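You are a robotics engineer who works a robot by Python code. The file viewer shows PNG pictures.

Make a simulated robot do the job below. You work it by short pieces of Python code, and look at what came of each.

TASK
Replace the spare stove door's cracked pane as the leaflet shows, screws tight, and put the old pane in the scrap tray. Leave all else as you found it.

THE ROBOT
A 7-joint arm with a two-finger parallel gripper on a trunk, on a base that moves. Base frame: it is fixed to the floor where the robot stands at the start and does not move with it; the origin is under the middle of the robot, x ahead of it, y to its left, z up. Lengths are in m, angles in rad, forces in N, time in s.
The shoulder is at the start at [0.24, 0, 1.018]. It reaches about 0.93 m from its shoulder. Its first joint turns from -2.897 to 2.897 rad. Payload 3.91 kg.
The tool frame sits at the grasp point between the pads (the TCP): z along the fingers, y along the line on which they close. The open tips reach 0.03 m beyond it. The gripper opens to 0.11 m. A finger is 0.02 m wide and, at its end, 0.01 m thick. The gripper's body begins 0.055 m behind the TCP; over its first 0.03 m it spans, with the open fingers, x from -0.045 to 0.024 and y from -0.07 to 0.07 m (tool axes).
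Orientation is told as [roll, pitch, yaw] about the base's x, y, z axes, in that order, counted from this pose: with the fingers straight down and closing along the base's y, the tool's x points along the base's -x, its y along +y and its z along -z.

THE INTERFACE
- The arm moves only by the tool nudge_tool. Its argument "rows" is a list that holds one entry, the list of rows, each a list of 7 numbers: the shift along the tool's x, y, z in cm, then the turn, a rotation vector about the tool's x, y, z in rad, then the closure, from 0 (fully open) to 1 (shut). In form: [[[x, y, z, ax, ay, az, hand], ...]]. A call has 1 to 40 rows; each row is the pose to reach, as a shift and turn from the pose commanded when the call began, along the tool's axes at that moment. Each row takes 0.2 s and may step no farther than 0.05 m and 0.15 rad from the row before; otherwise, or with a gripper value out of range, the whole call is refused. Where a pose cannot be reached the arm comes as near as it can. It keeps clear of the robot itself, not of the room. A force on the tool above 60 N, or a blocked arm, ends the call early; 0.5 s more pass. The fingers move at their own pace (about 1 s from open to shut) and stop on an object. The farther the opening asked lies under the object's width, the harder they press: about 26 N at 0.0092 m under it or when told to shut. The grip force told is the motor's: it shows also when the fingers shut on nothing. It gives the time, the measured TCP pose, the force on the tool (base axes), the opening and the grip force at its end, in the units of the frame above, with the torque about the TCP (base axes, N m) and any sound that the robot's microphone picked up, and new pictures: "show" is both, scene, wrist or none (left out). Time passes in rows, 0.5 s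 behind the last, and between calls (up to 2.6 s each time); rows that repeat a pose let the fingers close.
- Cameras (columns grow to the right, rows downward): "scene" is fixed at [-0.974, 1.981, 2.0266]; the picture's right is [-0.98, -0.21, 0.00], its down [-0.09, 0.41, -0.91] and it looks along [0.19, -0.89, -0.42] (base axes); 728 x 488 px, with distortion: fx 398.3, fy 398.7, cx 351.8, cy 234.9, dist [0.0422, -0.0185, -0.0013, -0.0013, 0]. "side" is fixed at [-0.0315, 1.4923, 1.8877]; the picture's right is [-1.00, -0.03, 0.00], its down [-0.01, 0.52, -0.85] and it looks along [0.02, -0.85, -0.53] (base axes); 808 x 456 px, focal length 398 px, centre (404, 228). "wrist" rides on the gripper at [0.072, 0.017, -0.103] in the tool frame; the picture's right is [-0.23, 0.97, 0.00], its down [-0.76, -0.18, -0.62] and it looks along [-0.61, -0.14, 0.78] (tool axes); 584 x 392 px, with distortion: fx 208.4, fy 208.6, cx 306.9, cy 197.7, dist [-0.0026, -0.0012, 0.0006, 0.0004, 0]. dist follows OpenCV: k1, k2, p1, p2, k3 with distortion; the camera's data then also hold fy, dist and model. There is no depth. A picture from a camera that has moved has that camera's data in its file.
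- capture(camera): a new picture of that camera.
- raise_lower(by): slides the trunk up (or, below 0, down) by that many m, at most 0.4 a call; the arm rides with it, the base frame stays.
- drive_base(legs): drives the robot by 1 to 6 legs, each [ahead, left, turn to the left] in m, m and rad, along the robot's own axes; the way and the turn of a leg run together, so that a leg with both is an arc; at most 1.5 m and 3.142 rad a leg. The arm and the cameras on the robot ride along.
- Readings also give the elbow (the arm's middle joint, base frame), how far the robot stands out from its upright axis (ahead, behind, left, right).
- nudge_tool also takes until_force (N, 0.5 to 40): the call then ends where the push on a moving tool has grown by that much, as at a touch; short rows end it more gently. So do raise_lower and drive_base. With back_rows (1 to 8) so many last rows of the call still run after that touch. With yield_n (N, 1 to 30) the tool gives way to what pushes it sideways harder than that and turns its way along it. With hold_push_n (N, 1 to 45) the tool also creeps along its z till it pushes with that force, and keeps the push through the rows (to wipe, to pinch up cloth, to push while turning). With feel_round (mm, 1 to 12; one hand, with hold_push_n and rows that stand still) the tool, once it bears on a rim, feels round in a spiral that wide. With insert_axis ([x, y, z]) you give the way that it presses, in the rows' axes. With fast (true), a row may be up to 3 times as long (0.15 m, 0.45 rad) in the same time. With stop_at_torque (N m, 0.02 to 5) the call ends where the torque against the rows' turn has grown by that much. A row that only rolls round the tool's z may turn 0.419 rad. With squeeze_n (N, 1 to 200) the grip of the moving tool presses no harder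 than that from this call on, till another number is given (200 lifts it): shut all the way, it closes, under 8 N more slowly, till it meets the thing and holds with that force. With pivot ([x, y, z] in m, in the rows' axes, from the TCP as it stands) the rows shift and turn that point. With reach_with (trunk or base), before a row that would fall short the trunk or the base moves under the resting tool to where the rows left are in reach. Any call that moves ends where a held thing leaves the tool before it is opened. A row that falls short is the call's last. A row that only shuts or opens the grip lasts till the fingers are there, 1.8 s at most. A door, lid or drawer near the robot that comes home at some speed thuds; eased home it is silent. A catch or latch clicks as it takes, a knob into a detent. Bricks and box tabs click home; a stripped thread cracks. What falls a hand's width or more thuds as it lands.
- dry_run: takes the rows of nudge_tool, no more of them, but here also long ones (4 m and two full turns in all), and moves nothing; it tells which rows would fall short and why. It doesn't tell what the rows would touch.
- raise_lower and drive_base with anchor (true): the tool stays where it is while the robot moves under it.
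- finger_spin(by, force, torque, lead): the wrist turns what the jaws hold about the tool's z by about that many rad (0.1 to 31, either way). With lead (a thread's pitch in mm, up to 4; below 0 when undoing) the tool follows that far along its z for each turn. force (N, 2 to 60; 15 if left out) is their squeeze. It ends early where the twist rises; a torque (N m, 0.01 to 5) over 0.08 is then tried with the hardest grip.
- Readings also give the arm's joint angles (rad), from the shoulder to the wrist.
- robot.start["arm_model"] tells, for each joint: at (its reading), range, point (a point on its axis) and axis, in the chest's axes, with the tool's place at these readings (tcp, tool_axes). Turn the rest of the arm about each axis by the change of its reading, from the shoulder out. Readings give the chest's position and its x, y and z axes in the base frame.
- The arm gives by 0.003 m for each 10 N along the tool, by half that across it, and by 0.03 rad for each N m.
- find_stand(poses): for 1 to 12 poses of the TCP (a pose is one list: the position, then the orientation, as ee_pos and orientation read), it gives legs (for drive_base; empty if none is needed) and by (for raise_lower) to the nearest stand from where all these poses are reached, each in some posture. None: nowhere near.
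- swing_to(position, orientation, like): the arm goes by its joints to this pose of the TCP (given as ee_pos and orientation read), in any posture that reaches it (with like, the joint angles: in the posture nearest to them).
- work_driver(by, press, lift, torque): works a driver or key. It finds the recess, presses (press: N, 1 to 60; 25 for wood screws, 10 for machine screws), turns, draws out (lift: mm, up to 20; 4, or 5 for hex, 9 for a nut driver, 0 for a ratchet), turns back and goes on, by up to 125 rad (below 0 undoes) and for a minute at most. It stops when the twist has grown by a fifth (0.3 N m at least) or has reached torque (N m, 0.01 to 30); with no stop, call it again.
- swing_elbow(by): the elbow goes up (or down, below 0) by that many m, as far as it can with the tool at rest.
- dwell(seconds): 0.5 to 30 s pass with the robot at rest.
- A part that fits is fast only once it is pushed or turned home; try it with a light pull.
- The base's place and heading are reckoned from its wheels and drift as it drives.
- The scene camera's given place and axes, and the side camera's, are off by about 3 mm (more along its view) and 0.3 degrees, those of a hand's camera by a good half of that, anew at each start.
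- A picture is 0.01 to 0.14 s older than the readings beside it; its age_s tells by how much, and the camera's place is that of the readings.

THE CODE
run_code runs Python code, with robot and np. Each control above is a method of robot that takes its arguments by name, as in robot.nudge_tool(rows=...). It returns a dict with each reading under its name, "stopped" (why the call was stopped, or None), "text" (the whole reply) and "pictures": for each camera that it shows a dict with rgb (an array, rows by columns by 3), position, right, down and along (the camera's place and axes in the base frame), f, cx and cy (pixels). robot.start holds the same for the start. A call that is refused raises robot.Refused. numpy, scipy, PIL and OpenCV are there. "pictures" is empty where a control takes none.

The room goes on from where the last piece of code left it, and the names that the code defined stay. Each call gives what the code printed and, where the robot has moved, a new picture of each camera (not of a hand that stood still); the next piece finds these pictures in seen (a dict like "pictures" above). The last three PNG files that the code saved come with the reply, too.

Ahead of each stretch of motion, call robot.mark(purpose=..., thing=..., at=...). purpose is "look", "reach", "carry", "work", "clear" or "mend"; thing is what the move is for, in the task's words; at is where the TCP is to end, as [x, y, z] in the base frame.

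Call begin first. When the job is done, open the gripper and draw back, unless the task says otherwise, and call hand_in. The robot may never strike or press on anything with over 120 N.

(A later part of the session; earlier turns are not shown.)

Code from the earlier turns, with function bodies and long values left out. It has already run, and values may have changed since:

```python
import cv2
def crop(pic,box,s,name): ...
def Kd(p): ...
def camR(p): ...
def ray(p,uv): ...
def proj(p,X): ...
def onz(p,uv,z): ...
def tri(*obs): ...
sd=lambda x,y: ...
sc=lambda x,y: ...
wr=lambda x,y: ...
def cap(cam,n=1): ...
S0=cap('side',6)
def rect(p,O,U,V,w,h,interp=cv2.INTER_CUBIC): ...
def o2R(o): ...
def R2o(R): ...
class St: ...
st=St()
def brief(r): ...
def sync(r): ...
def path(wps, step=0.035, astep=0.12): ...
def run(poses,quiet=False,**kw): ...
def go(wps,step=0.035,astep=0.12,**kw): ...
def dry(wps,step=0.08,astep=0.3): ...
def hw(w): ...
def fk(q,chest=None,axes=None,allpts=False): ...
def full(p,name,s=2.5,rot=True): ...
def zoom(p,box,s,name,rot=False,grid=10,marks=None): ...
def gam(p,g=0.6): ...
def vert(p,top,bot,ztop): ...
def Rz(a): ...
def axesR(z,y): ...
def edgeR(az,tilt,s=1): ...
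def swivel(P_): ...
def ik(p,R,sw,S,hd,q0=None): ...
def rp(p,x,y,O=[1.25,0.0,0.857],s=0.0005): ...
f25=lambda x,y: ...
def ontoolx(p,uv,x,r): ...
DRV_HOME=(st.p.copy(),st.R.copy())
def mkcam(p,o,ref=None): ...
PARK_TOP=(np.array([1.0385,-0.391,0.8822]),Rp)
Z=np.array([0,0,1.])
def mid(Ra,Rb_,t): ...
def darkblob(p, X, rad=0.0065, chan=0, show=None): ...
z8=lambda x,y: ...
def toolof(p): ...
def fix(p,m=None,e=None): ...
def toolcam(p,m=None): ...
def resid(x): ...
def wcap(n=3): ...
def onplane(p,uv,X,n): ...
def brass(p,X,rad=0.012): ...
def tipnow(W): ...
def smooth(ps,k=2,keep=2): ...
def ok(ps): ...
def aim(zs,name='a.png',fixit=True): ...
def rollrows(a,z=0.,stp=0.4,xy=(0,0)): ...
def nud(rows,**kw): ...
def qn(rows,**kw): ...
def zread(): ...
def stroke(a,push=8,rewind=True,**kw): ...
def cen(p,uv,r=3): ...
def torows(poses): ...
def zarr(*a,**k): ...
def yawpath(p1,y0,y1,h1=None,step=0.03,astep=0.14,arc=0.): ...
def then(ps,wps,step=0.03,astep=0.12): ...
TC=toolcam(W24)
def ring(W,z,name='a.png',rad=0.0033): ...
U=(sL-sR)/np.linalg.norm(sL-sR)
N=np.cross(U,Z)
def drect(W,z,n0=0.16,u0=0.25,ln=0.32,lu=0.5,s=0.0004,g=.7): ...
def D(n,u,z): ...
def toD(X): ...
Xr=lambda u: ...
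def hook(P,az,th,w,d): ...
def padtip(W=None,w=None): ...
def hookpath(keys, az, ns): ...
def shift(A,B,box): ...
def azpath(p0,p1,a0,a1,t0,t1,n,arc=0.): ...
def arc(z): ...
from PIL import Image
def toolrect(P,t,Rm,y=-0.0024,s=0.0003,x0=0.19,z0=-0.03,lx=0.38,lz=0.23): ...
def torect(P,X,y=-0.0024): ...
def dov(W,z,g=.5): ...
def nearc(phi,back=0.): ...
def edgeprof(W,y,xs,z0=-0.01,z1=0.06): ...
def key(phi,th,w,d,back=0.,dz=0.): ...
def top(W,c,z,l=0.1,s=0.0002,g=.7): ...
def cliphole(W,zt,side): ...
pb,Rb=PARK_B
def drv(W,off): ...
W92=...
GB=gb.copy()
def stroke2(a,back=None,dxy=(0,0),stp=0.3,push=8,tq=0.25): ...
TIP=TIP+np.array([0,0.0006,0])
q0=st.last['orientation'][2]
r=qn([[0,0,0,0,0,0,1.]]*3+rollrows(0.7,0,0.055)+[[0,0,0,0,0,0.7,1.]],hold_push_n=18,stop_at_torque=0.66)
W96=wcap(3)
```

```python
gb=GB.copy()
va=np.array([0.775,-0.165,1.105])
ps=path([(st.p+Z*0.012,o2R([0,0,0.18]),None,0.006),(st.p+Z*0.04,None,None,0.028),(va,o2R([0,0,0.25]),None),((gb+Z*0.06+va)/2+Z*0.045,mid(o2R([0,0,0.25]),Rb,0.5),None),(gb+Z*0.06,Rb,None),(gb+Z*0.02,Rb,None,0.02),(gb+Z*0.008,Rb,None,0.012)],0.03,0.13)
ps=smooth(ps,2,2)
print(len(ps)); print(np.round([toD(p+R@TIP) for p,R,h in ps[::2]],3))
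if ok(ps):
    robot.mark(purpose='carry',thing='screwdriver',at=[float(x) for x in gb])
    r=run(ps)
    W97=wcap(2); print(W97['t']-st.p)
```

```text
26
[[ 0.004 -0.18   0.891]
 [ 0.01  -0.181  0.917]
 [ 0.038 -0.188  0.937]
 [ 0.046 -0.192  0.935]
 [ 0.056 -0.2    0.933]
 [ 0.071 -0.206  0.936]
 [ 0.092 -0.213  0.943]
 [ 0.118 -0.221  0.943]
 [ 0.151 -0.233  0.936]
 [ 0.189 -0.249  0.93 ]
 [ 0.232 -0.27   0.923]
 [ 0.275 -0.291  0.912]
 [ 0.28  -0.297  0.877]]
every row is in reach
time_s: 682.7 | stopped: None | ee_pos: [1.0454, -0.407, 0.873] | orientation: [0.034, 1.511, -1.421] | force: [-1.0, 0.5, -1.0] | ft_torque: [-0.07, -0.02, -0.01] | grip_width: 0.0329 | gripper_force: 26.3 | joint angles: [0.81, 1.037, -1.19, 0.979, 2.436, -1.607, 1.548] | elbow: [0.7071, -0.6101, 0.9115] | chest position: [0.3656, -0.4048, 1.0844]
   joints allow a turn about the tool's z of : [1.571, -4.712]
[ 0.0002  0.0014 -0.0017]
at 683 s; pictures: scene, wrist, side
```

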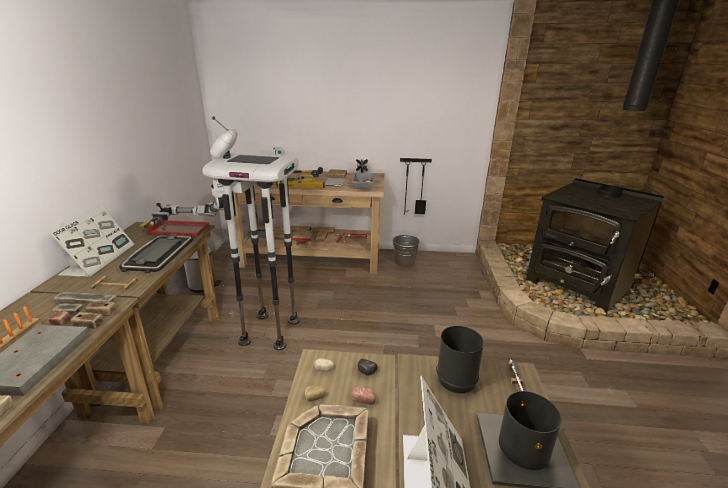

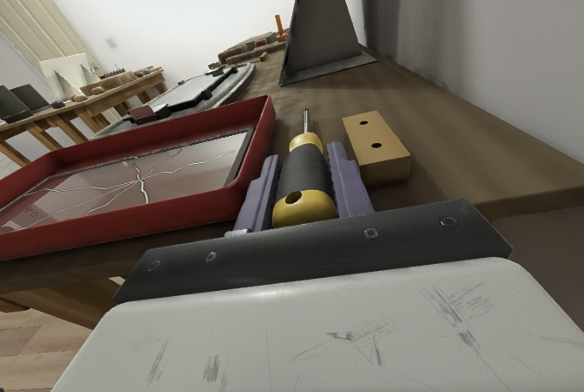

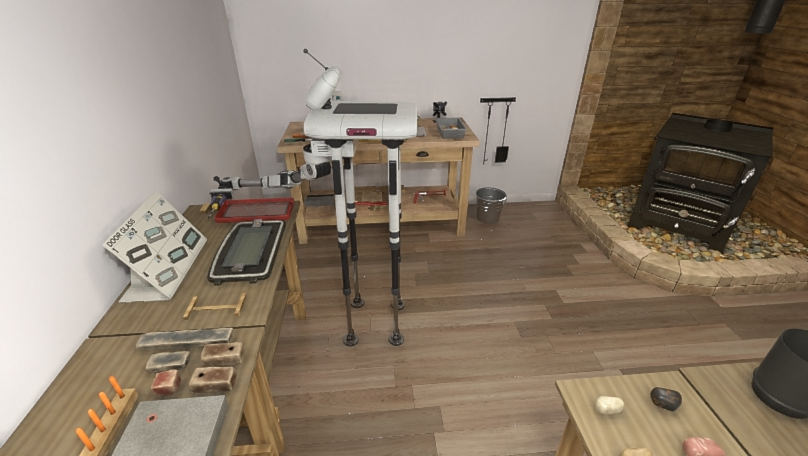

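```python
r=go([(gb-Z*0.001,None,None,0.0023)],until_force=2.5)
p0=st.p.copy(); Rg=st.R.copy()
pt,Rp=PARK_TOP; gt=pt+(p0-pb)*np.array([1,1,0]); print(p0,gt)
if p0[2]<0.870:
    robot.mark(purpose='reach',thing='screwdriver',at=[float(x) for x in gt])
    ps=[(p0,Rg,hw(0.046))]
    ps=then(ps,[(p0+Z*0.03,Rb,None,0.015),((p0+gt)/2+Z*0.048,mid(Rb,Rp,0.5),None),(gt+Z*0.036,Rp,None),(gt+Z*0.028,Rp,None)],0.03,0.135)
    if ok(ps):
        r=run(ps)
        W98=wcap(3); print(W98['t']-st.p)
        Image.fromarray(np.vstack([drv(W98,(p0-pb)*np.array([1,1,0]))])).save('w.png')
```

```text
time_s: 684.2 | stopped: stopped in row 4: the force on the tool changed by as much as was asked; the commanded pose now lies on the row's line, as far along as the tool got | ee_pos: [1.0468, -0.4085, 0.8667] | orientation: [0.05, 1.511, -1.406] | force: [0.2, -0.3, 0.9] | ft_torque: [-0.07, 0.0, 0.0] | grip_width: 0.0329 | gripper_force: 25.7 | joint angles: [0.805, 1.031, -1.187, 0.965, 2.431, -1.614, 1.538] | elbow: [0.7114, -0.608, 0.9111] | chest position: [0.3654, -0.4048, 1.0844]
   joints allow a turn about the tool's z of : [1.571, -4.712]
   stopped in row 4 : the force on the tool changed by as much as was asked; the commanded pose now lies on the row's line, as far along as the tool got
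[ 1.0468 -0.4085  0.8667] [ 1.0434 -0.3912  0.8822]
every row is in reach
time_s: 688.2 | stopped: None | ee_pos: [1.0439, -0.3904, 0.9106] | orientation: [0.051, 0.002, -1.448] | force: [0.6, -0.3, 0.4] | ft_torque: [0.0, -0.04, -0.01] | grip_width: 0.0461 | gripper_force: 0.1 | joint angles: [0.749, 1.698, -1.625, 1.527, 1.67, -1.482, 2.231] | elbow: [0.7519, -0.6192, 1.1263] | chest position: [0.3656, -0.405, 1.0841]
   joints allow a turn about the tool's z of : [0.698, -5.236]
[-0.0007  0.0022  0.0004]
at 688 s; pictures: scene, wrist, side, w.png
```

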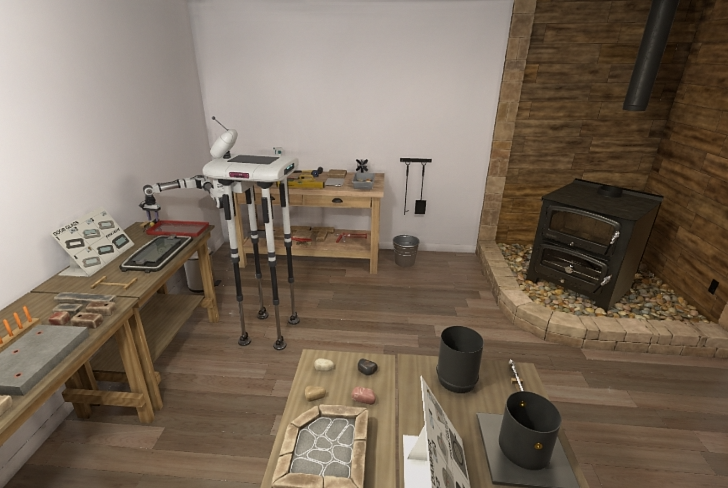

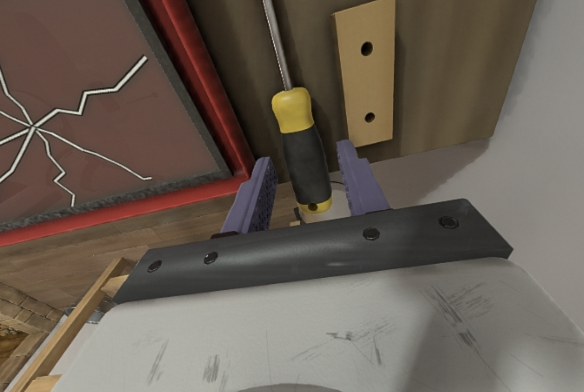

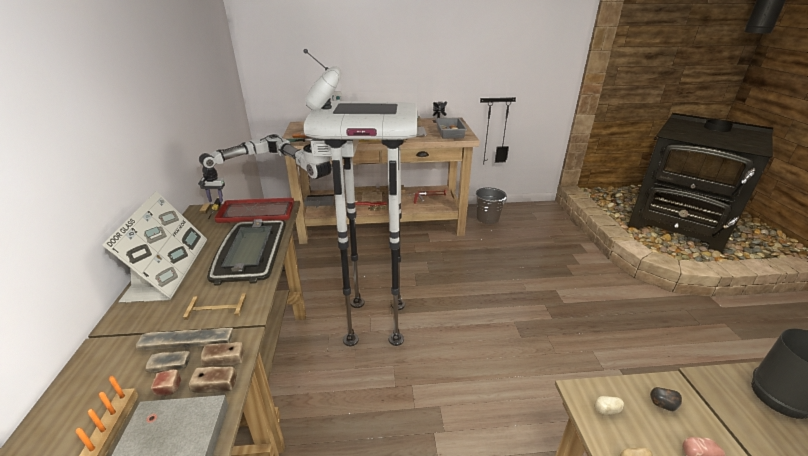

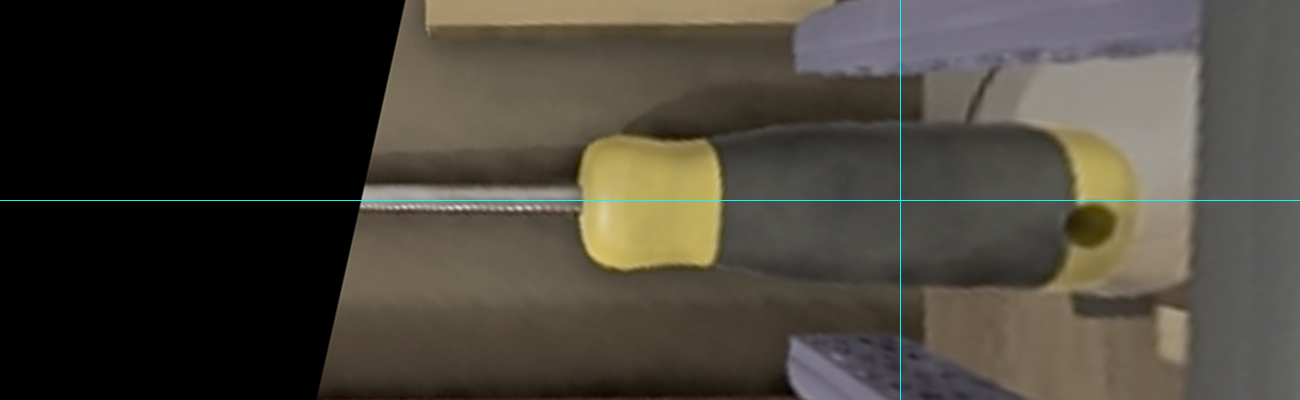

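```python
g=gt-N*0.0008-U*0.001
r=go([(g+Z*0.014,None,None,0.014),(g,None,None,0.007)])
if np.linalg.norm(r['force'])<4:
    r=run([(g,Rp,1.0)])
    W99=wcap(2)
    ph,Rh=DRV_HOME; ph=ph+np.array([0.0,-0.004,0]); ph[2]=0.882
    ps=path([(g+Z*0.012,None,None,0.006),(g+Z*0.04+U*0.01,None,None,0.012)])
    a=ps[-1][0]; n=22
    for s in np.linspace(0,1,n+1)[1:]:
        tt=s-0.5*np.sin(2*np.pi*s)/(2*np.pi)
        ps.append((a+(ph+Z*0.03-a)*tt+Z*0.008*np.sin(np.pi*s),mid(Rp,Rh,tt),1.0))
    ps=smooth(then(ps,[(ph+Z*0.008,None,None,0.008)]),1,2)
    print(np.round([p+R@[0.146,0,0.025] for p,R,h in ps[::3]],3))
    if 0.029<r['grip_width']<0.036 and ok(ps):
        robot.mark(purpose='carry',thing='screwdriver',at=[float(x) for x in ph])
        r=run(ps); W100=wcap(2)
        Image.fromarray(np.hstack([gam(W,.8)['rgb'] for W in (W99,W100)])).save('w2.png')
```

```text
time_s: 689.4 | stopped: None | ee_pos: [1.0425, -0.3917, 0.8836] | orientation: [0.051, 0.004, -1.448] | force: [0.2, -0.7, 0.4] | ft_torque: [0.0, -0.01, 0.04] | grip_width: 0.0461 | gripper_force: 0.1 | joint angles: [0.752, 1.656, -1.649, 1.536, 1.63, -1.454, 2.236] | elbow: [0.7526, -0.6223, 1.1112] | chest position: [0.3655, -0.4048, 1.0842]
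   joints allow a turn about the tool's z of : [0.698, -5.236]
time_s: 690.4 | stopped: None | ee_pos: [1.0433, -0.3923, 0.8838] | orientation: [0.051, 0.004, -1.448] | force: [-0.6, -0.6, 0.1] | ft_torque: [-0.01, 0.02, 0.06] | grip_width: 0.0323 | gripper_force: 26.8 | joint angles: [0.75, 1.655, -1.649, 1.532, 1.63, -1.454, 2.234] | elbow: [0.7526, -0.6223, 1.1112] | chest position: [0.3654, -0.4049, 1.0842]
   mean force : [-0.09, -0.03, 0.18]
   joints allow a turn about the tool's z of : [0.698, -5.236]
[[ 1.027 -0.247  0.863]
 [ 1.026 -0.241  0.888]
 [ 1.016 -0.227  0.899]
 [ 0.995 -0.208  0.901]
 [ 0.967 -0.189  0.902]
 [ 0.94  -0.175  0.901]
 [ 0.927 -0.172  0.898]
 [ 0.928 -0.172  0.894]
 [ 0.934 -0.172  0.89 ]
 [ 0.939 -0.171  0.88 ]]
every row is in reach
time_s: 696.9 | stopped: None | ee_pos: [1.0783, -0.132, 0.8917] | orientation: [0.069, 0.005, 0.282] | force: [-0.4, 0.1, 0.1] | ft_torque: [0.02, -0.04, -0.03] | grip_width: 0.0323 | gripper_force: 25.8 | joint angles: [0.091, 1.587, -1.574, 0.962, 1.648, -1.541, 0.597] | elbow: [0.8266, -0.4017, 1.0947] | chest position: [0.3661, -0.405, 1.088]
   joints allow a turn about the tool's z of : [2.443, -3.491]
at 697 s; pictures: scene, wrist, side, w2.png
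```

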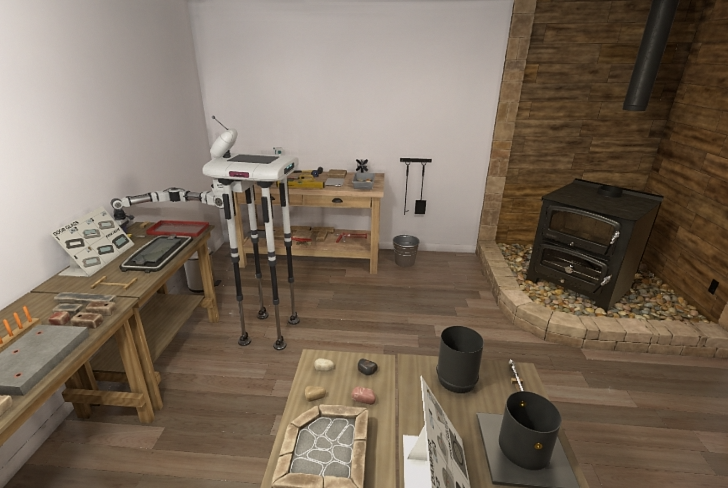

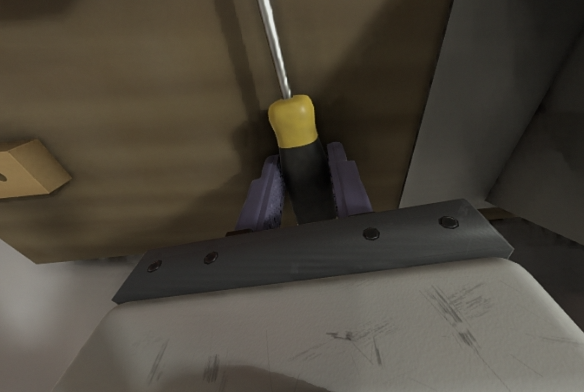

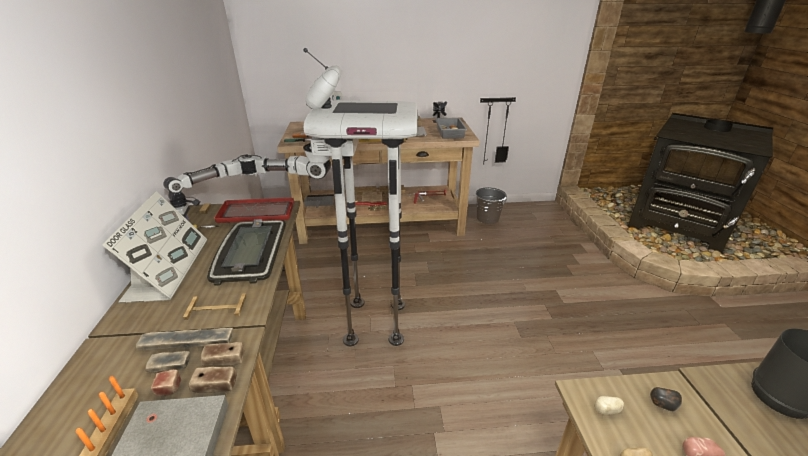

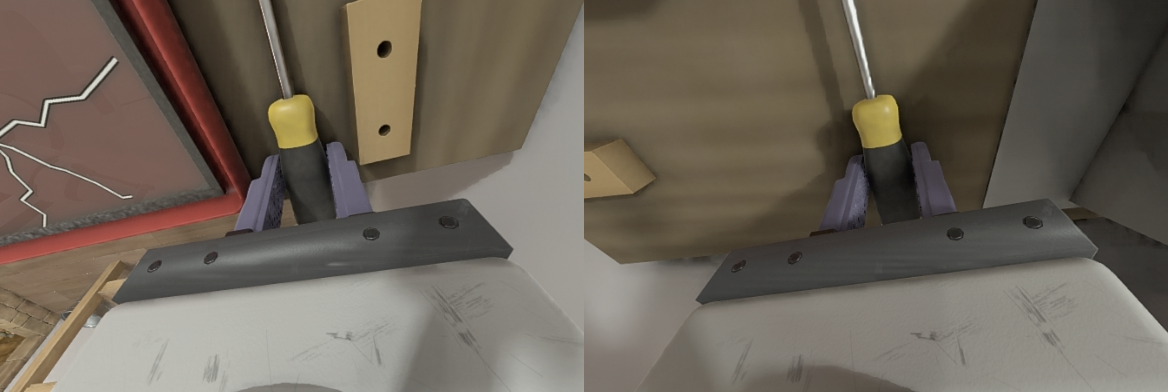

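```python
r=go([(ph-Z*0.001,None,None,0.0023)],until_force=2.5)
p0=st.p.copy(); Rg=st.R.copy()
if p0[2]<0.8865:
    pe=np.array([0.86,-0.19,1.09])
    robot.mark(purpose='clear',thing='screwdriver',at=[float(x) for x in pe])
    ps=then([(p0,Rg,hw(0.048))],[(p0-Rg[:,2]*0.012,None,None),(p0-Rg[:,2]*0.055,None,None,0.022),(pe,o2R([0,0,0.28]),hw(0.07))],0.035)
    ps=smooth(ps,2,3)
    if ok(ps):
        r=run(ps)
        W101=wcap(3); S101=cap('side',6)
        full(gam(W101,.7),'w.png',2.5,True)
        Image.fromarray(np.hstack([zarr(gam(S,.8),(95,180,310,335),4.2) for S in (S0,S101)])).save('s.png')
```

```text
time_s: 698.4 | stopped: stopped in row 4: the force on the tool changed by as much as was asked; the commanded pose now lies on the row's line, as far along as the tool got | ee_pos: [1.0802, -0.1317, 0.8835] | orientation: [0.069, 0.008, 0.281] | force: [0.1, 0.7, 0.3] | ft_torque: [-0.01, 0.0, 0.0] | grip_width: 0.0323 | gripper_force: 26.0 | joint angles: [0.087, 1.574, -1.576, 0.956, 1.637, -1.534, 0.593] | elbow: [0.8265, -0.4001, 1.0871] | chest position: [0.3661, -0.405, 1.088]
   joints allow a turn about the tool's z of : [2.443, -3.491]
   stopped in row 4 : the force on the tool changed by as much as was asked; the commanded pose now lies on the row's line, as far along as the tool got
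every row is in reach
time_s: 701.5 | stopped: None | ee_pos: [0.858, -0.1914, 1.0881] | orientation: [0.005, -0.005, 0.28] | force: [-0.6, 0.2, -0.9] | ft_torque: [0.01, -0.01, 0.0] | grip_width: 0.0702 | gripper_force: 0.0 | joint angles: [0.499, 1.878, -1.251, 1.848, 1.958, -1.77, 1.166] | elbow: [0.7817, -0.5354, 1.2071] | chest position: [0.3647, -0.4063, 1.0867]
   joints allow a turn about the tool's z of : [1.92, -4.189]
at 701 s; pictures: scene, wrist, side, w.png, s.png
```

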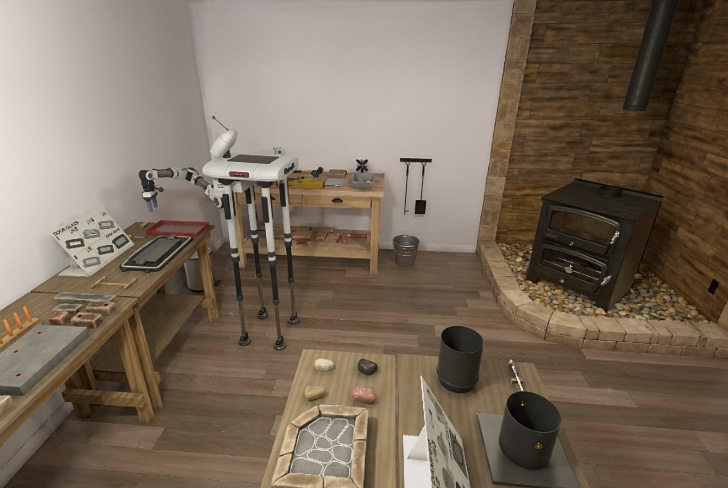

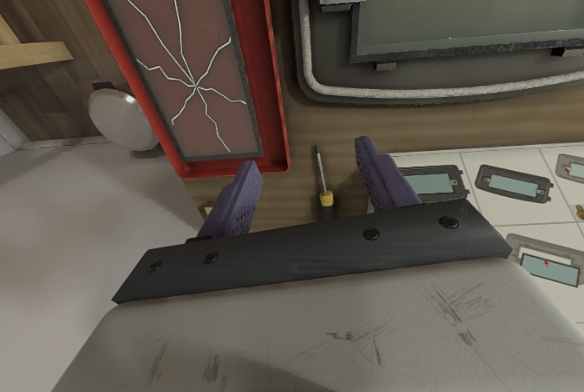

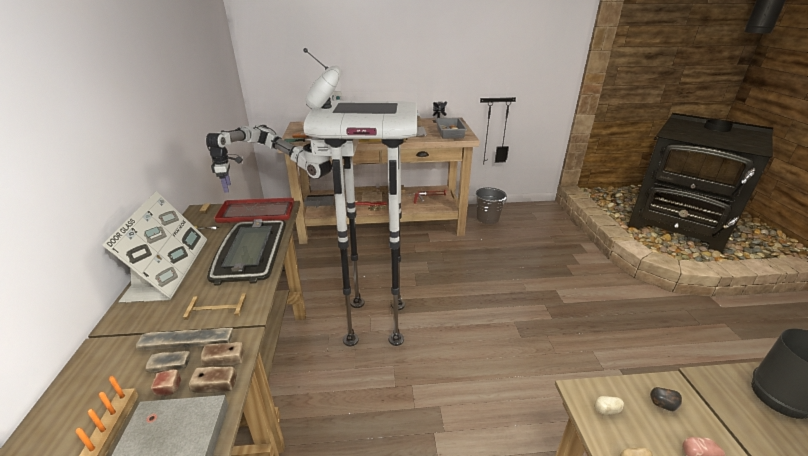

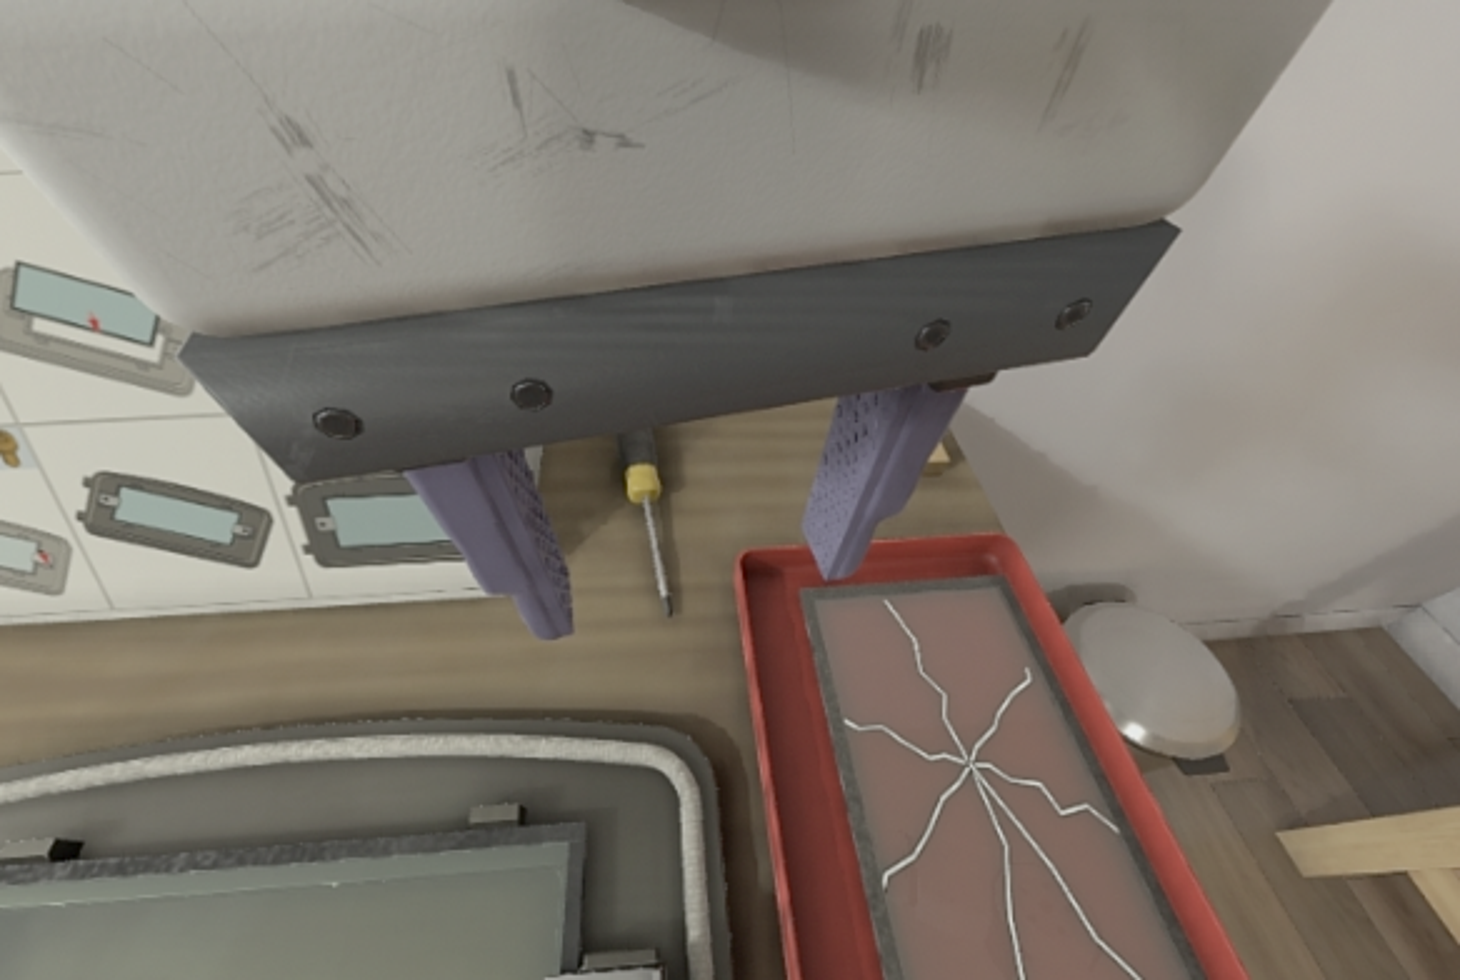

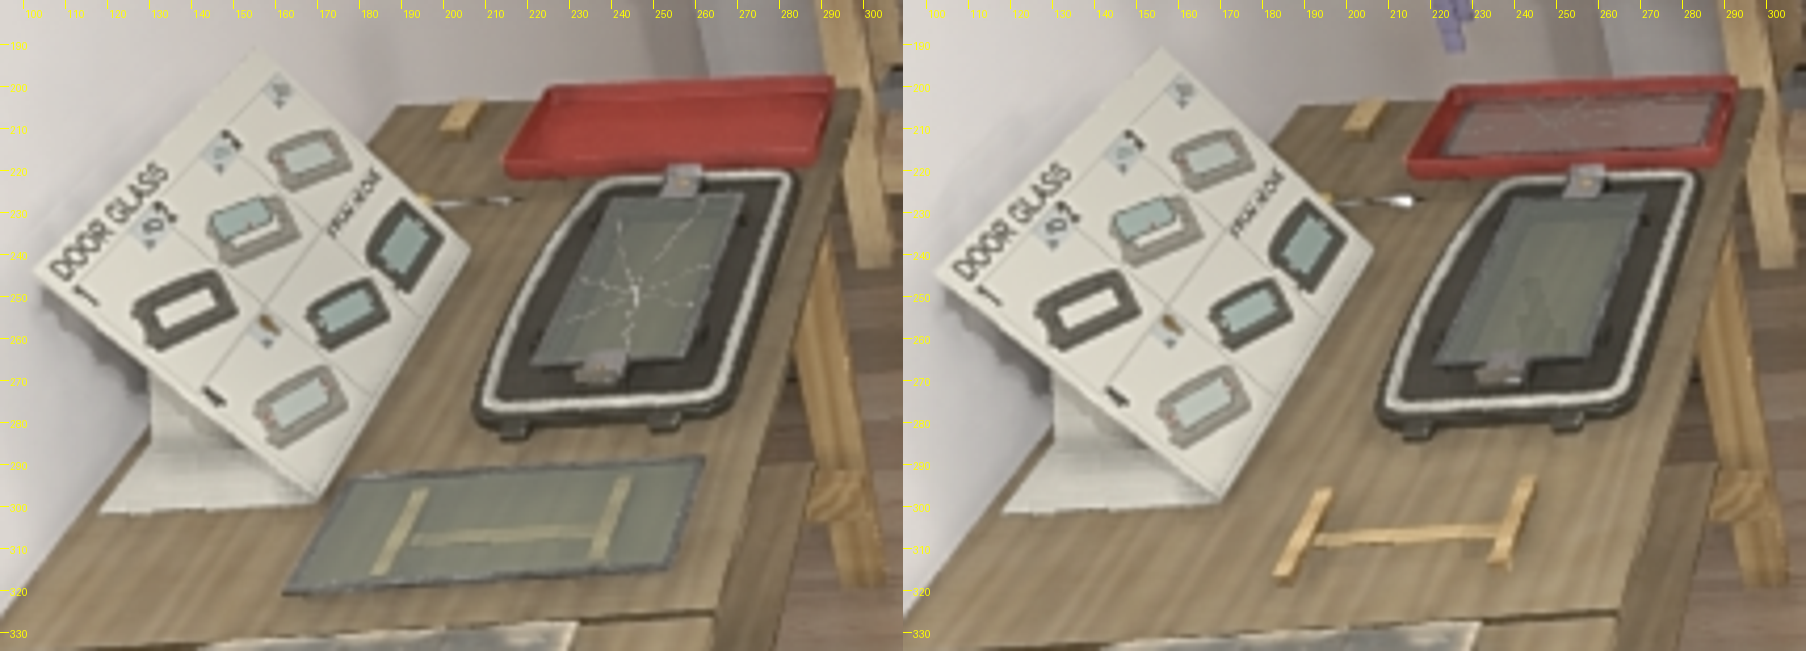

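```python
a=cv2.GaussianBlur(S0['rgb'].astype(np.float32),(0,0),1); b=cv2.GaussianBlur(S101['rgb'].astype(np.float32),(0,0),1)
b*=np.median(a/(b+1e-3),axis=(0,1))
df=np.clip(np.abs(a-b).max(2)*5,0,255).astype(np.uint8)
Image.fromarray(np.vstack([S0['rgb'],np.dstack([df]*3)])).resize((1212,1368)).save('s.png')
Image.fromarray(np.vstack([np.hstack([gam(globals()['W%d'%k],.7)['rgb'] for k in ks_]) for ks_ in ((2,3,4),(5,6,7))])).save('w.png')
```

```text
at 701 s; pictures: s.png, w.png
```

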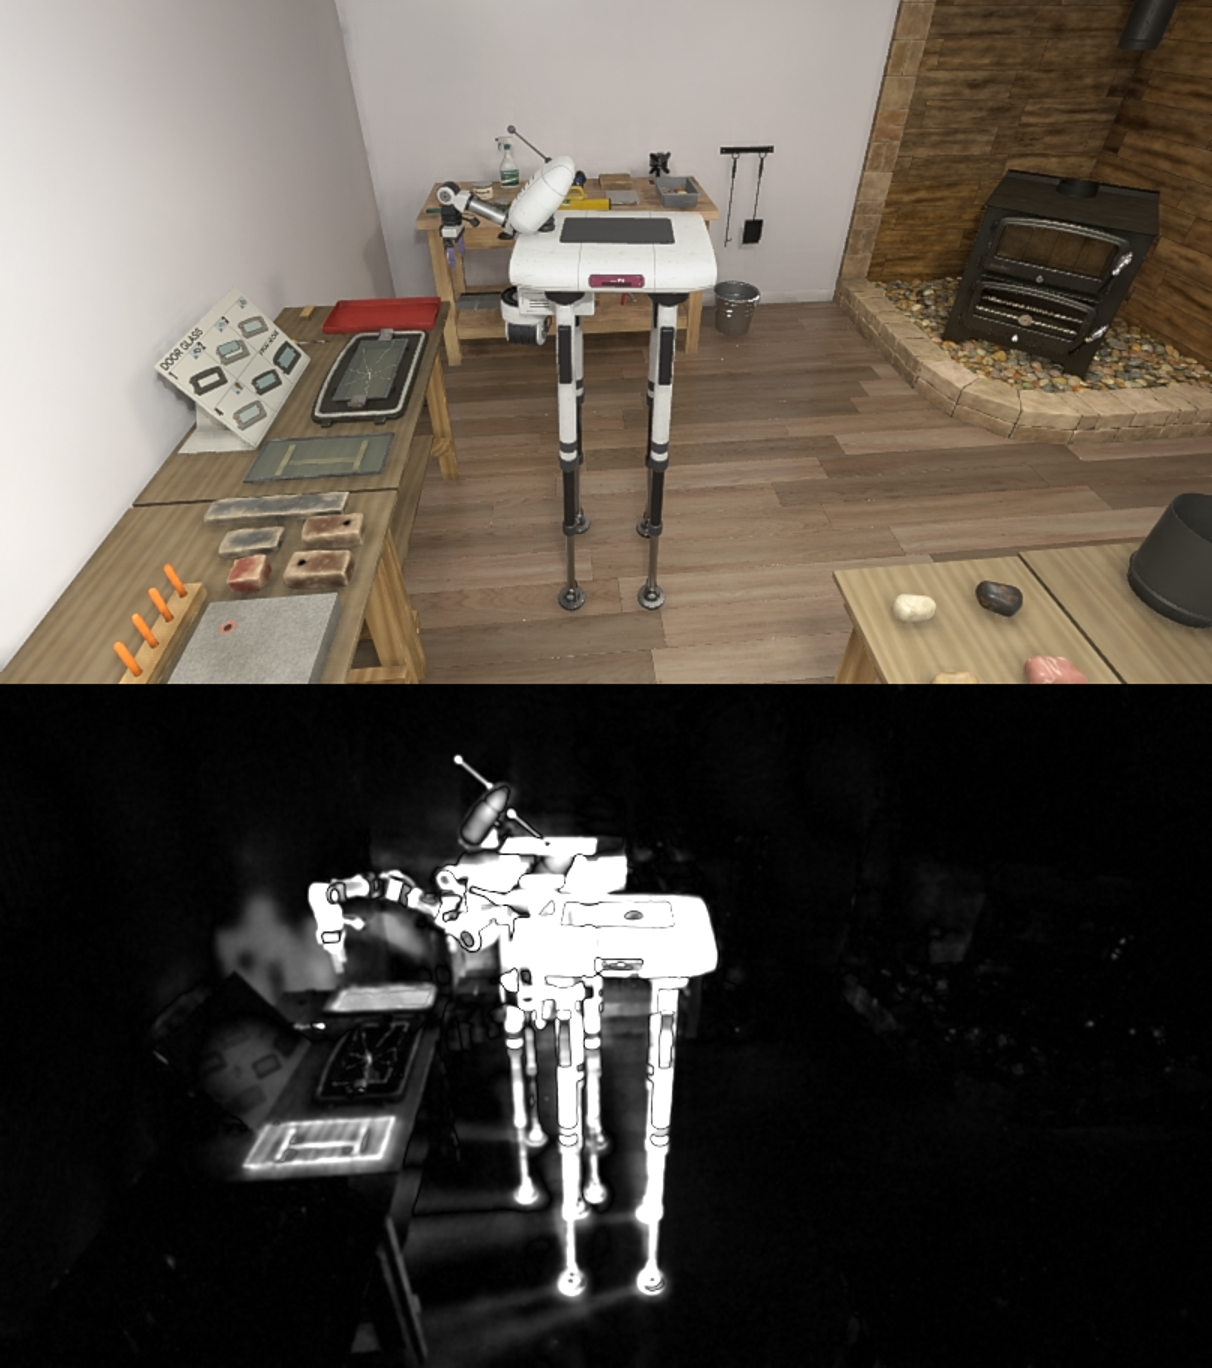

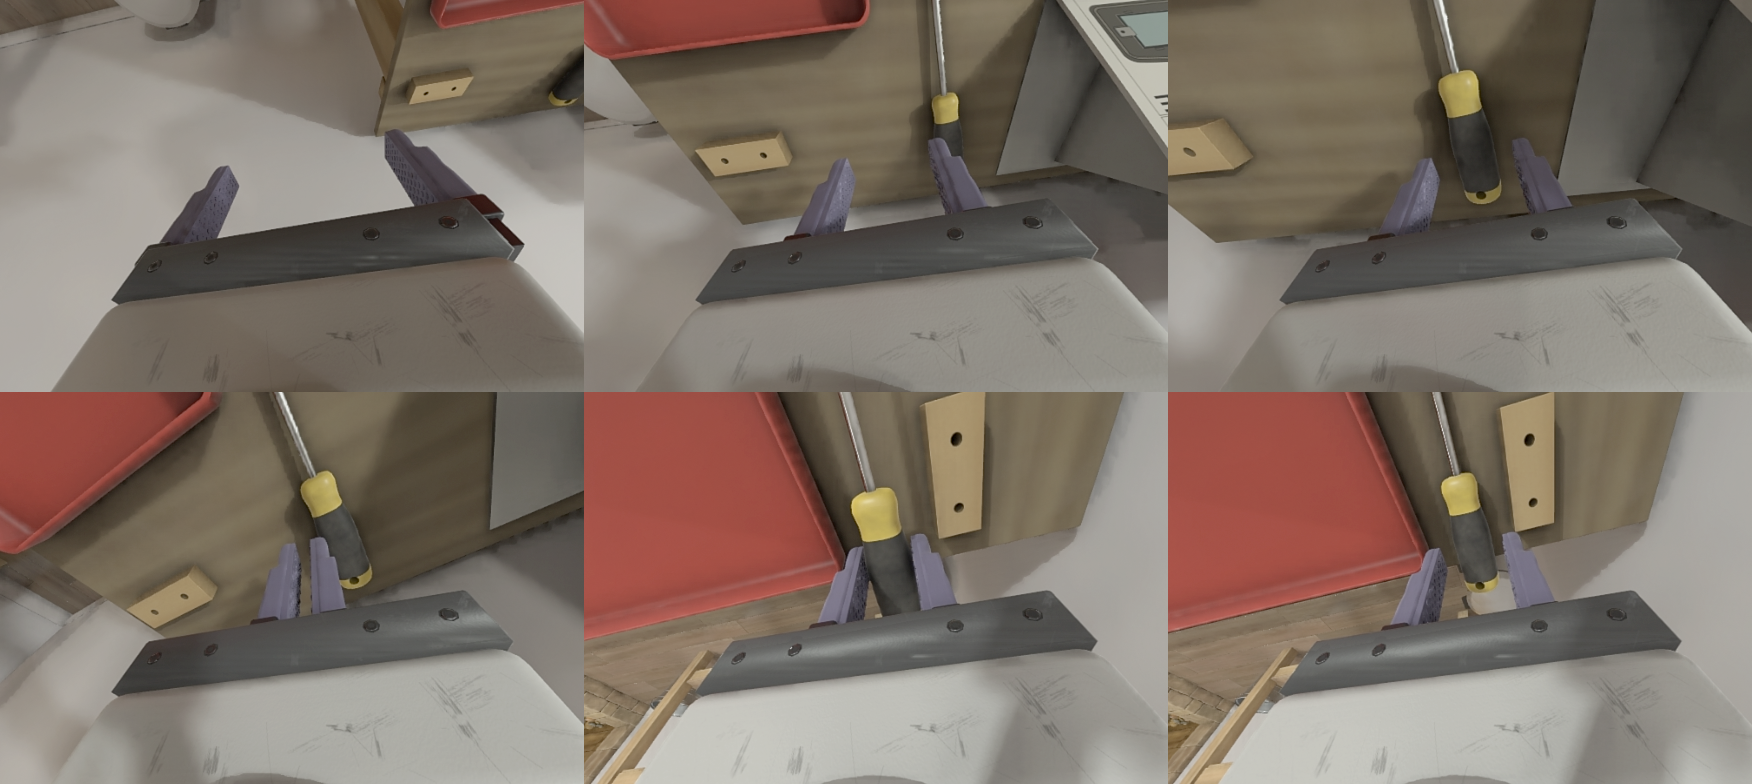

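Request:
hand_in()

```text
Handed in.
```

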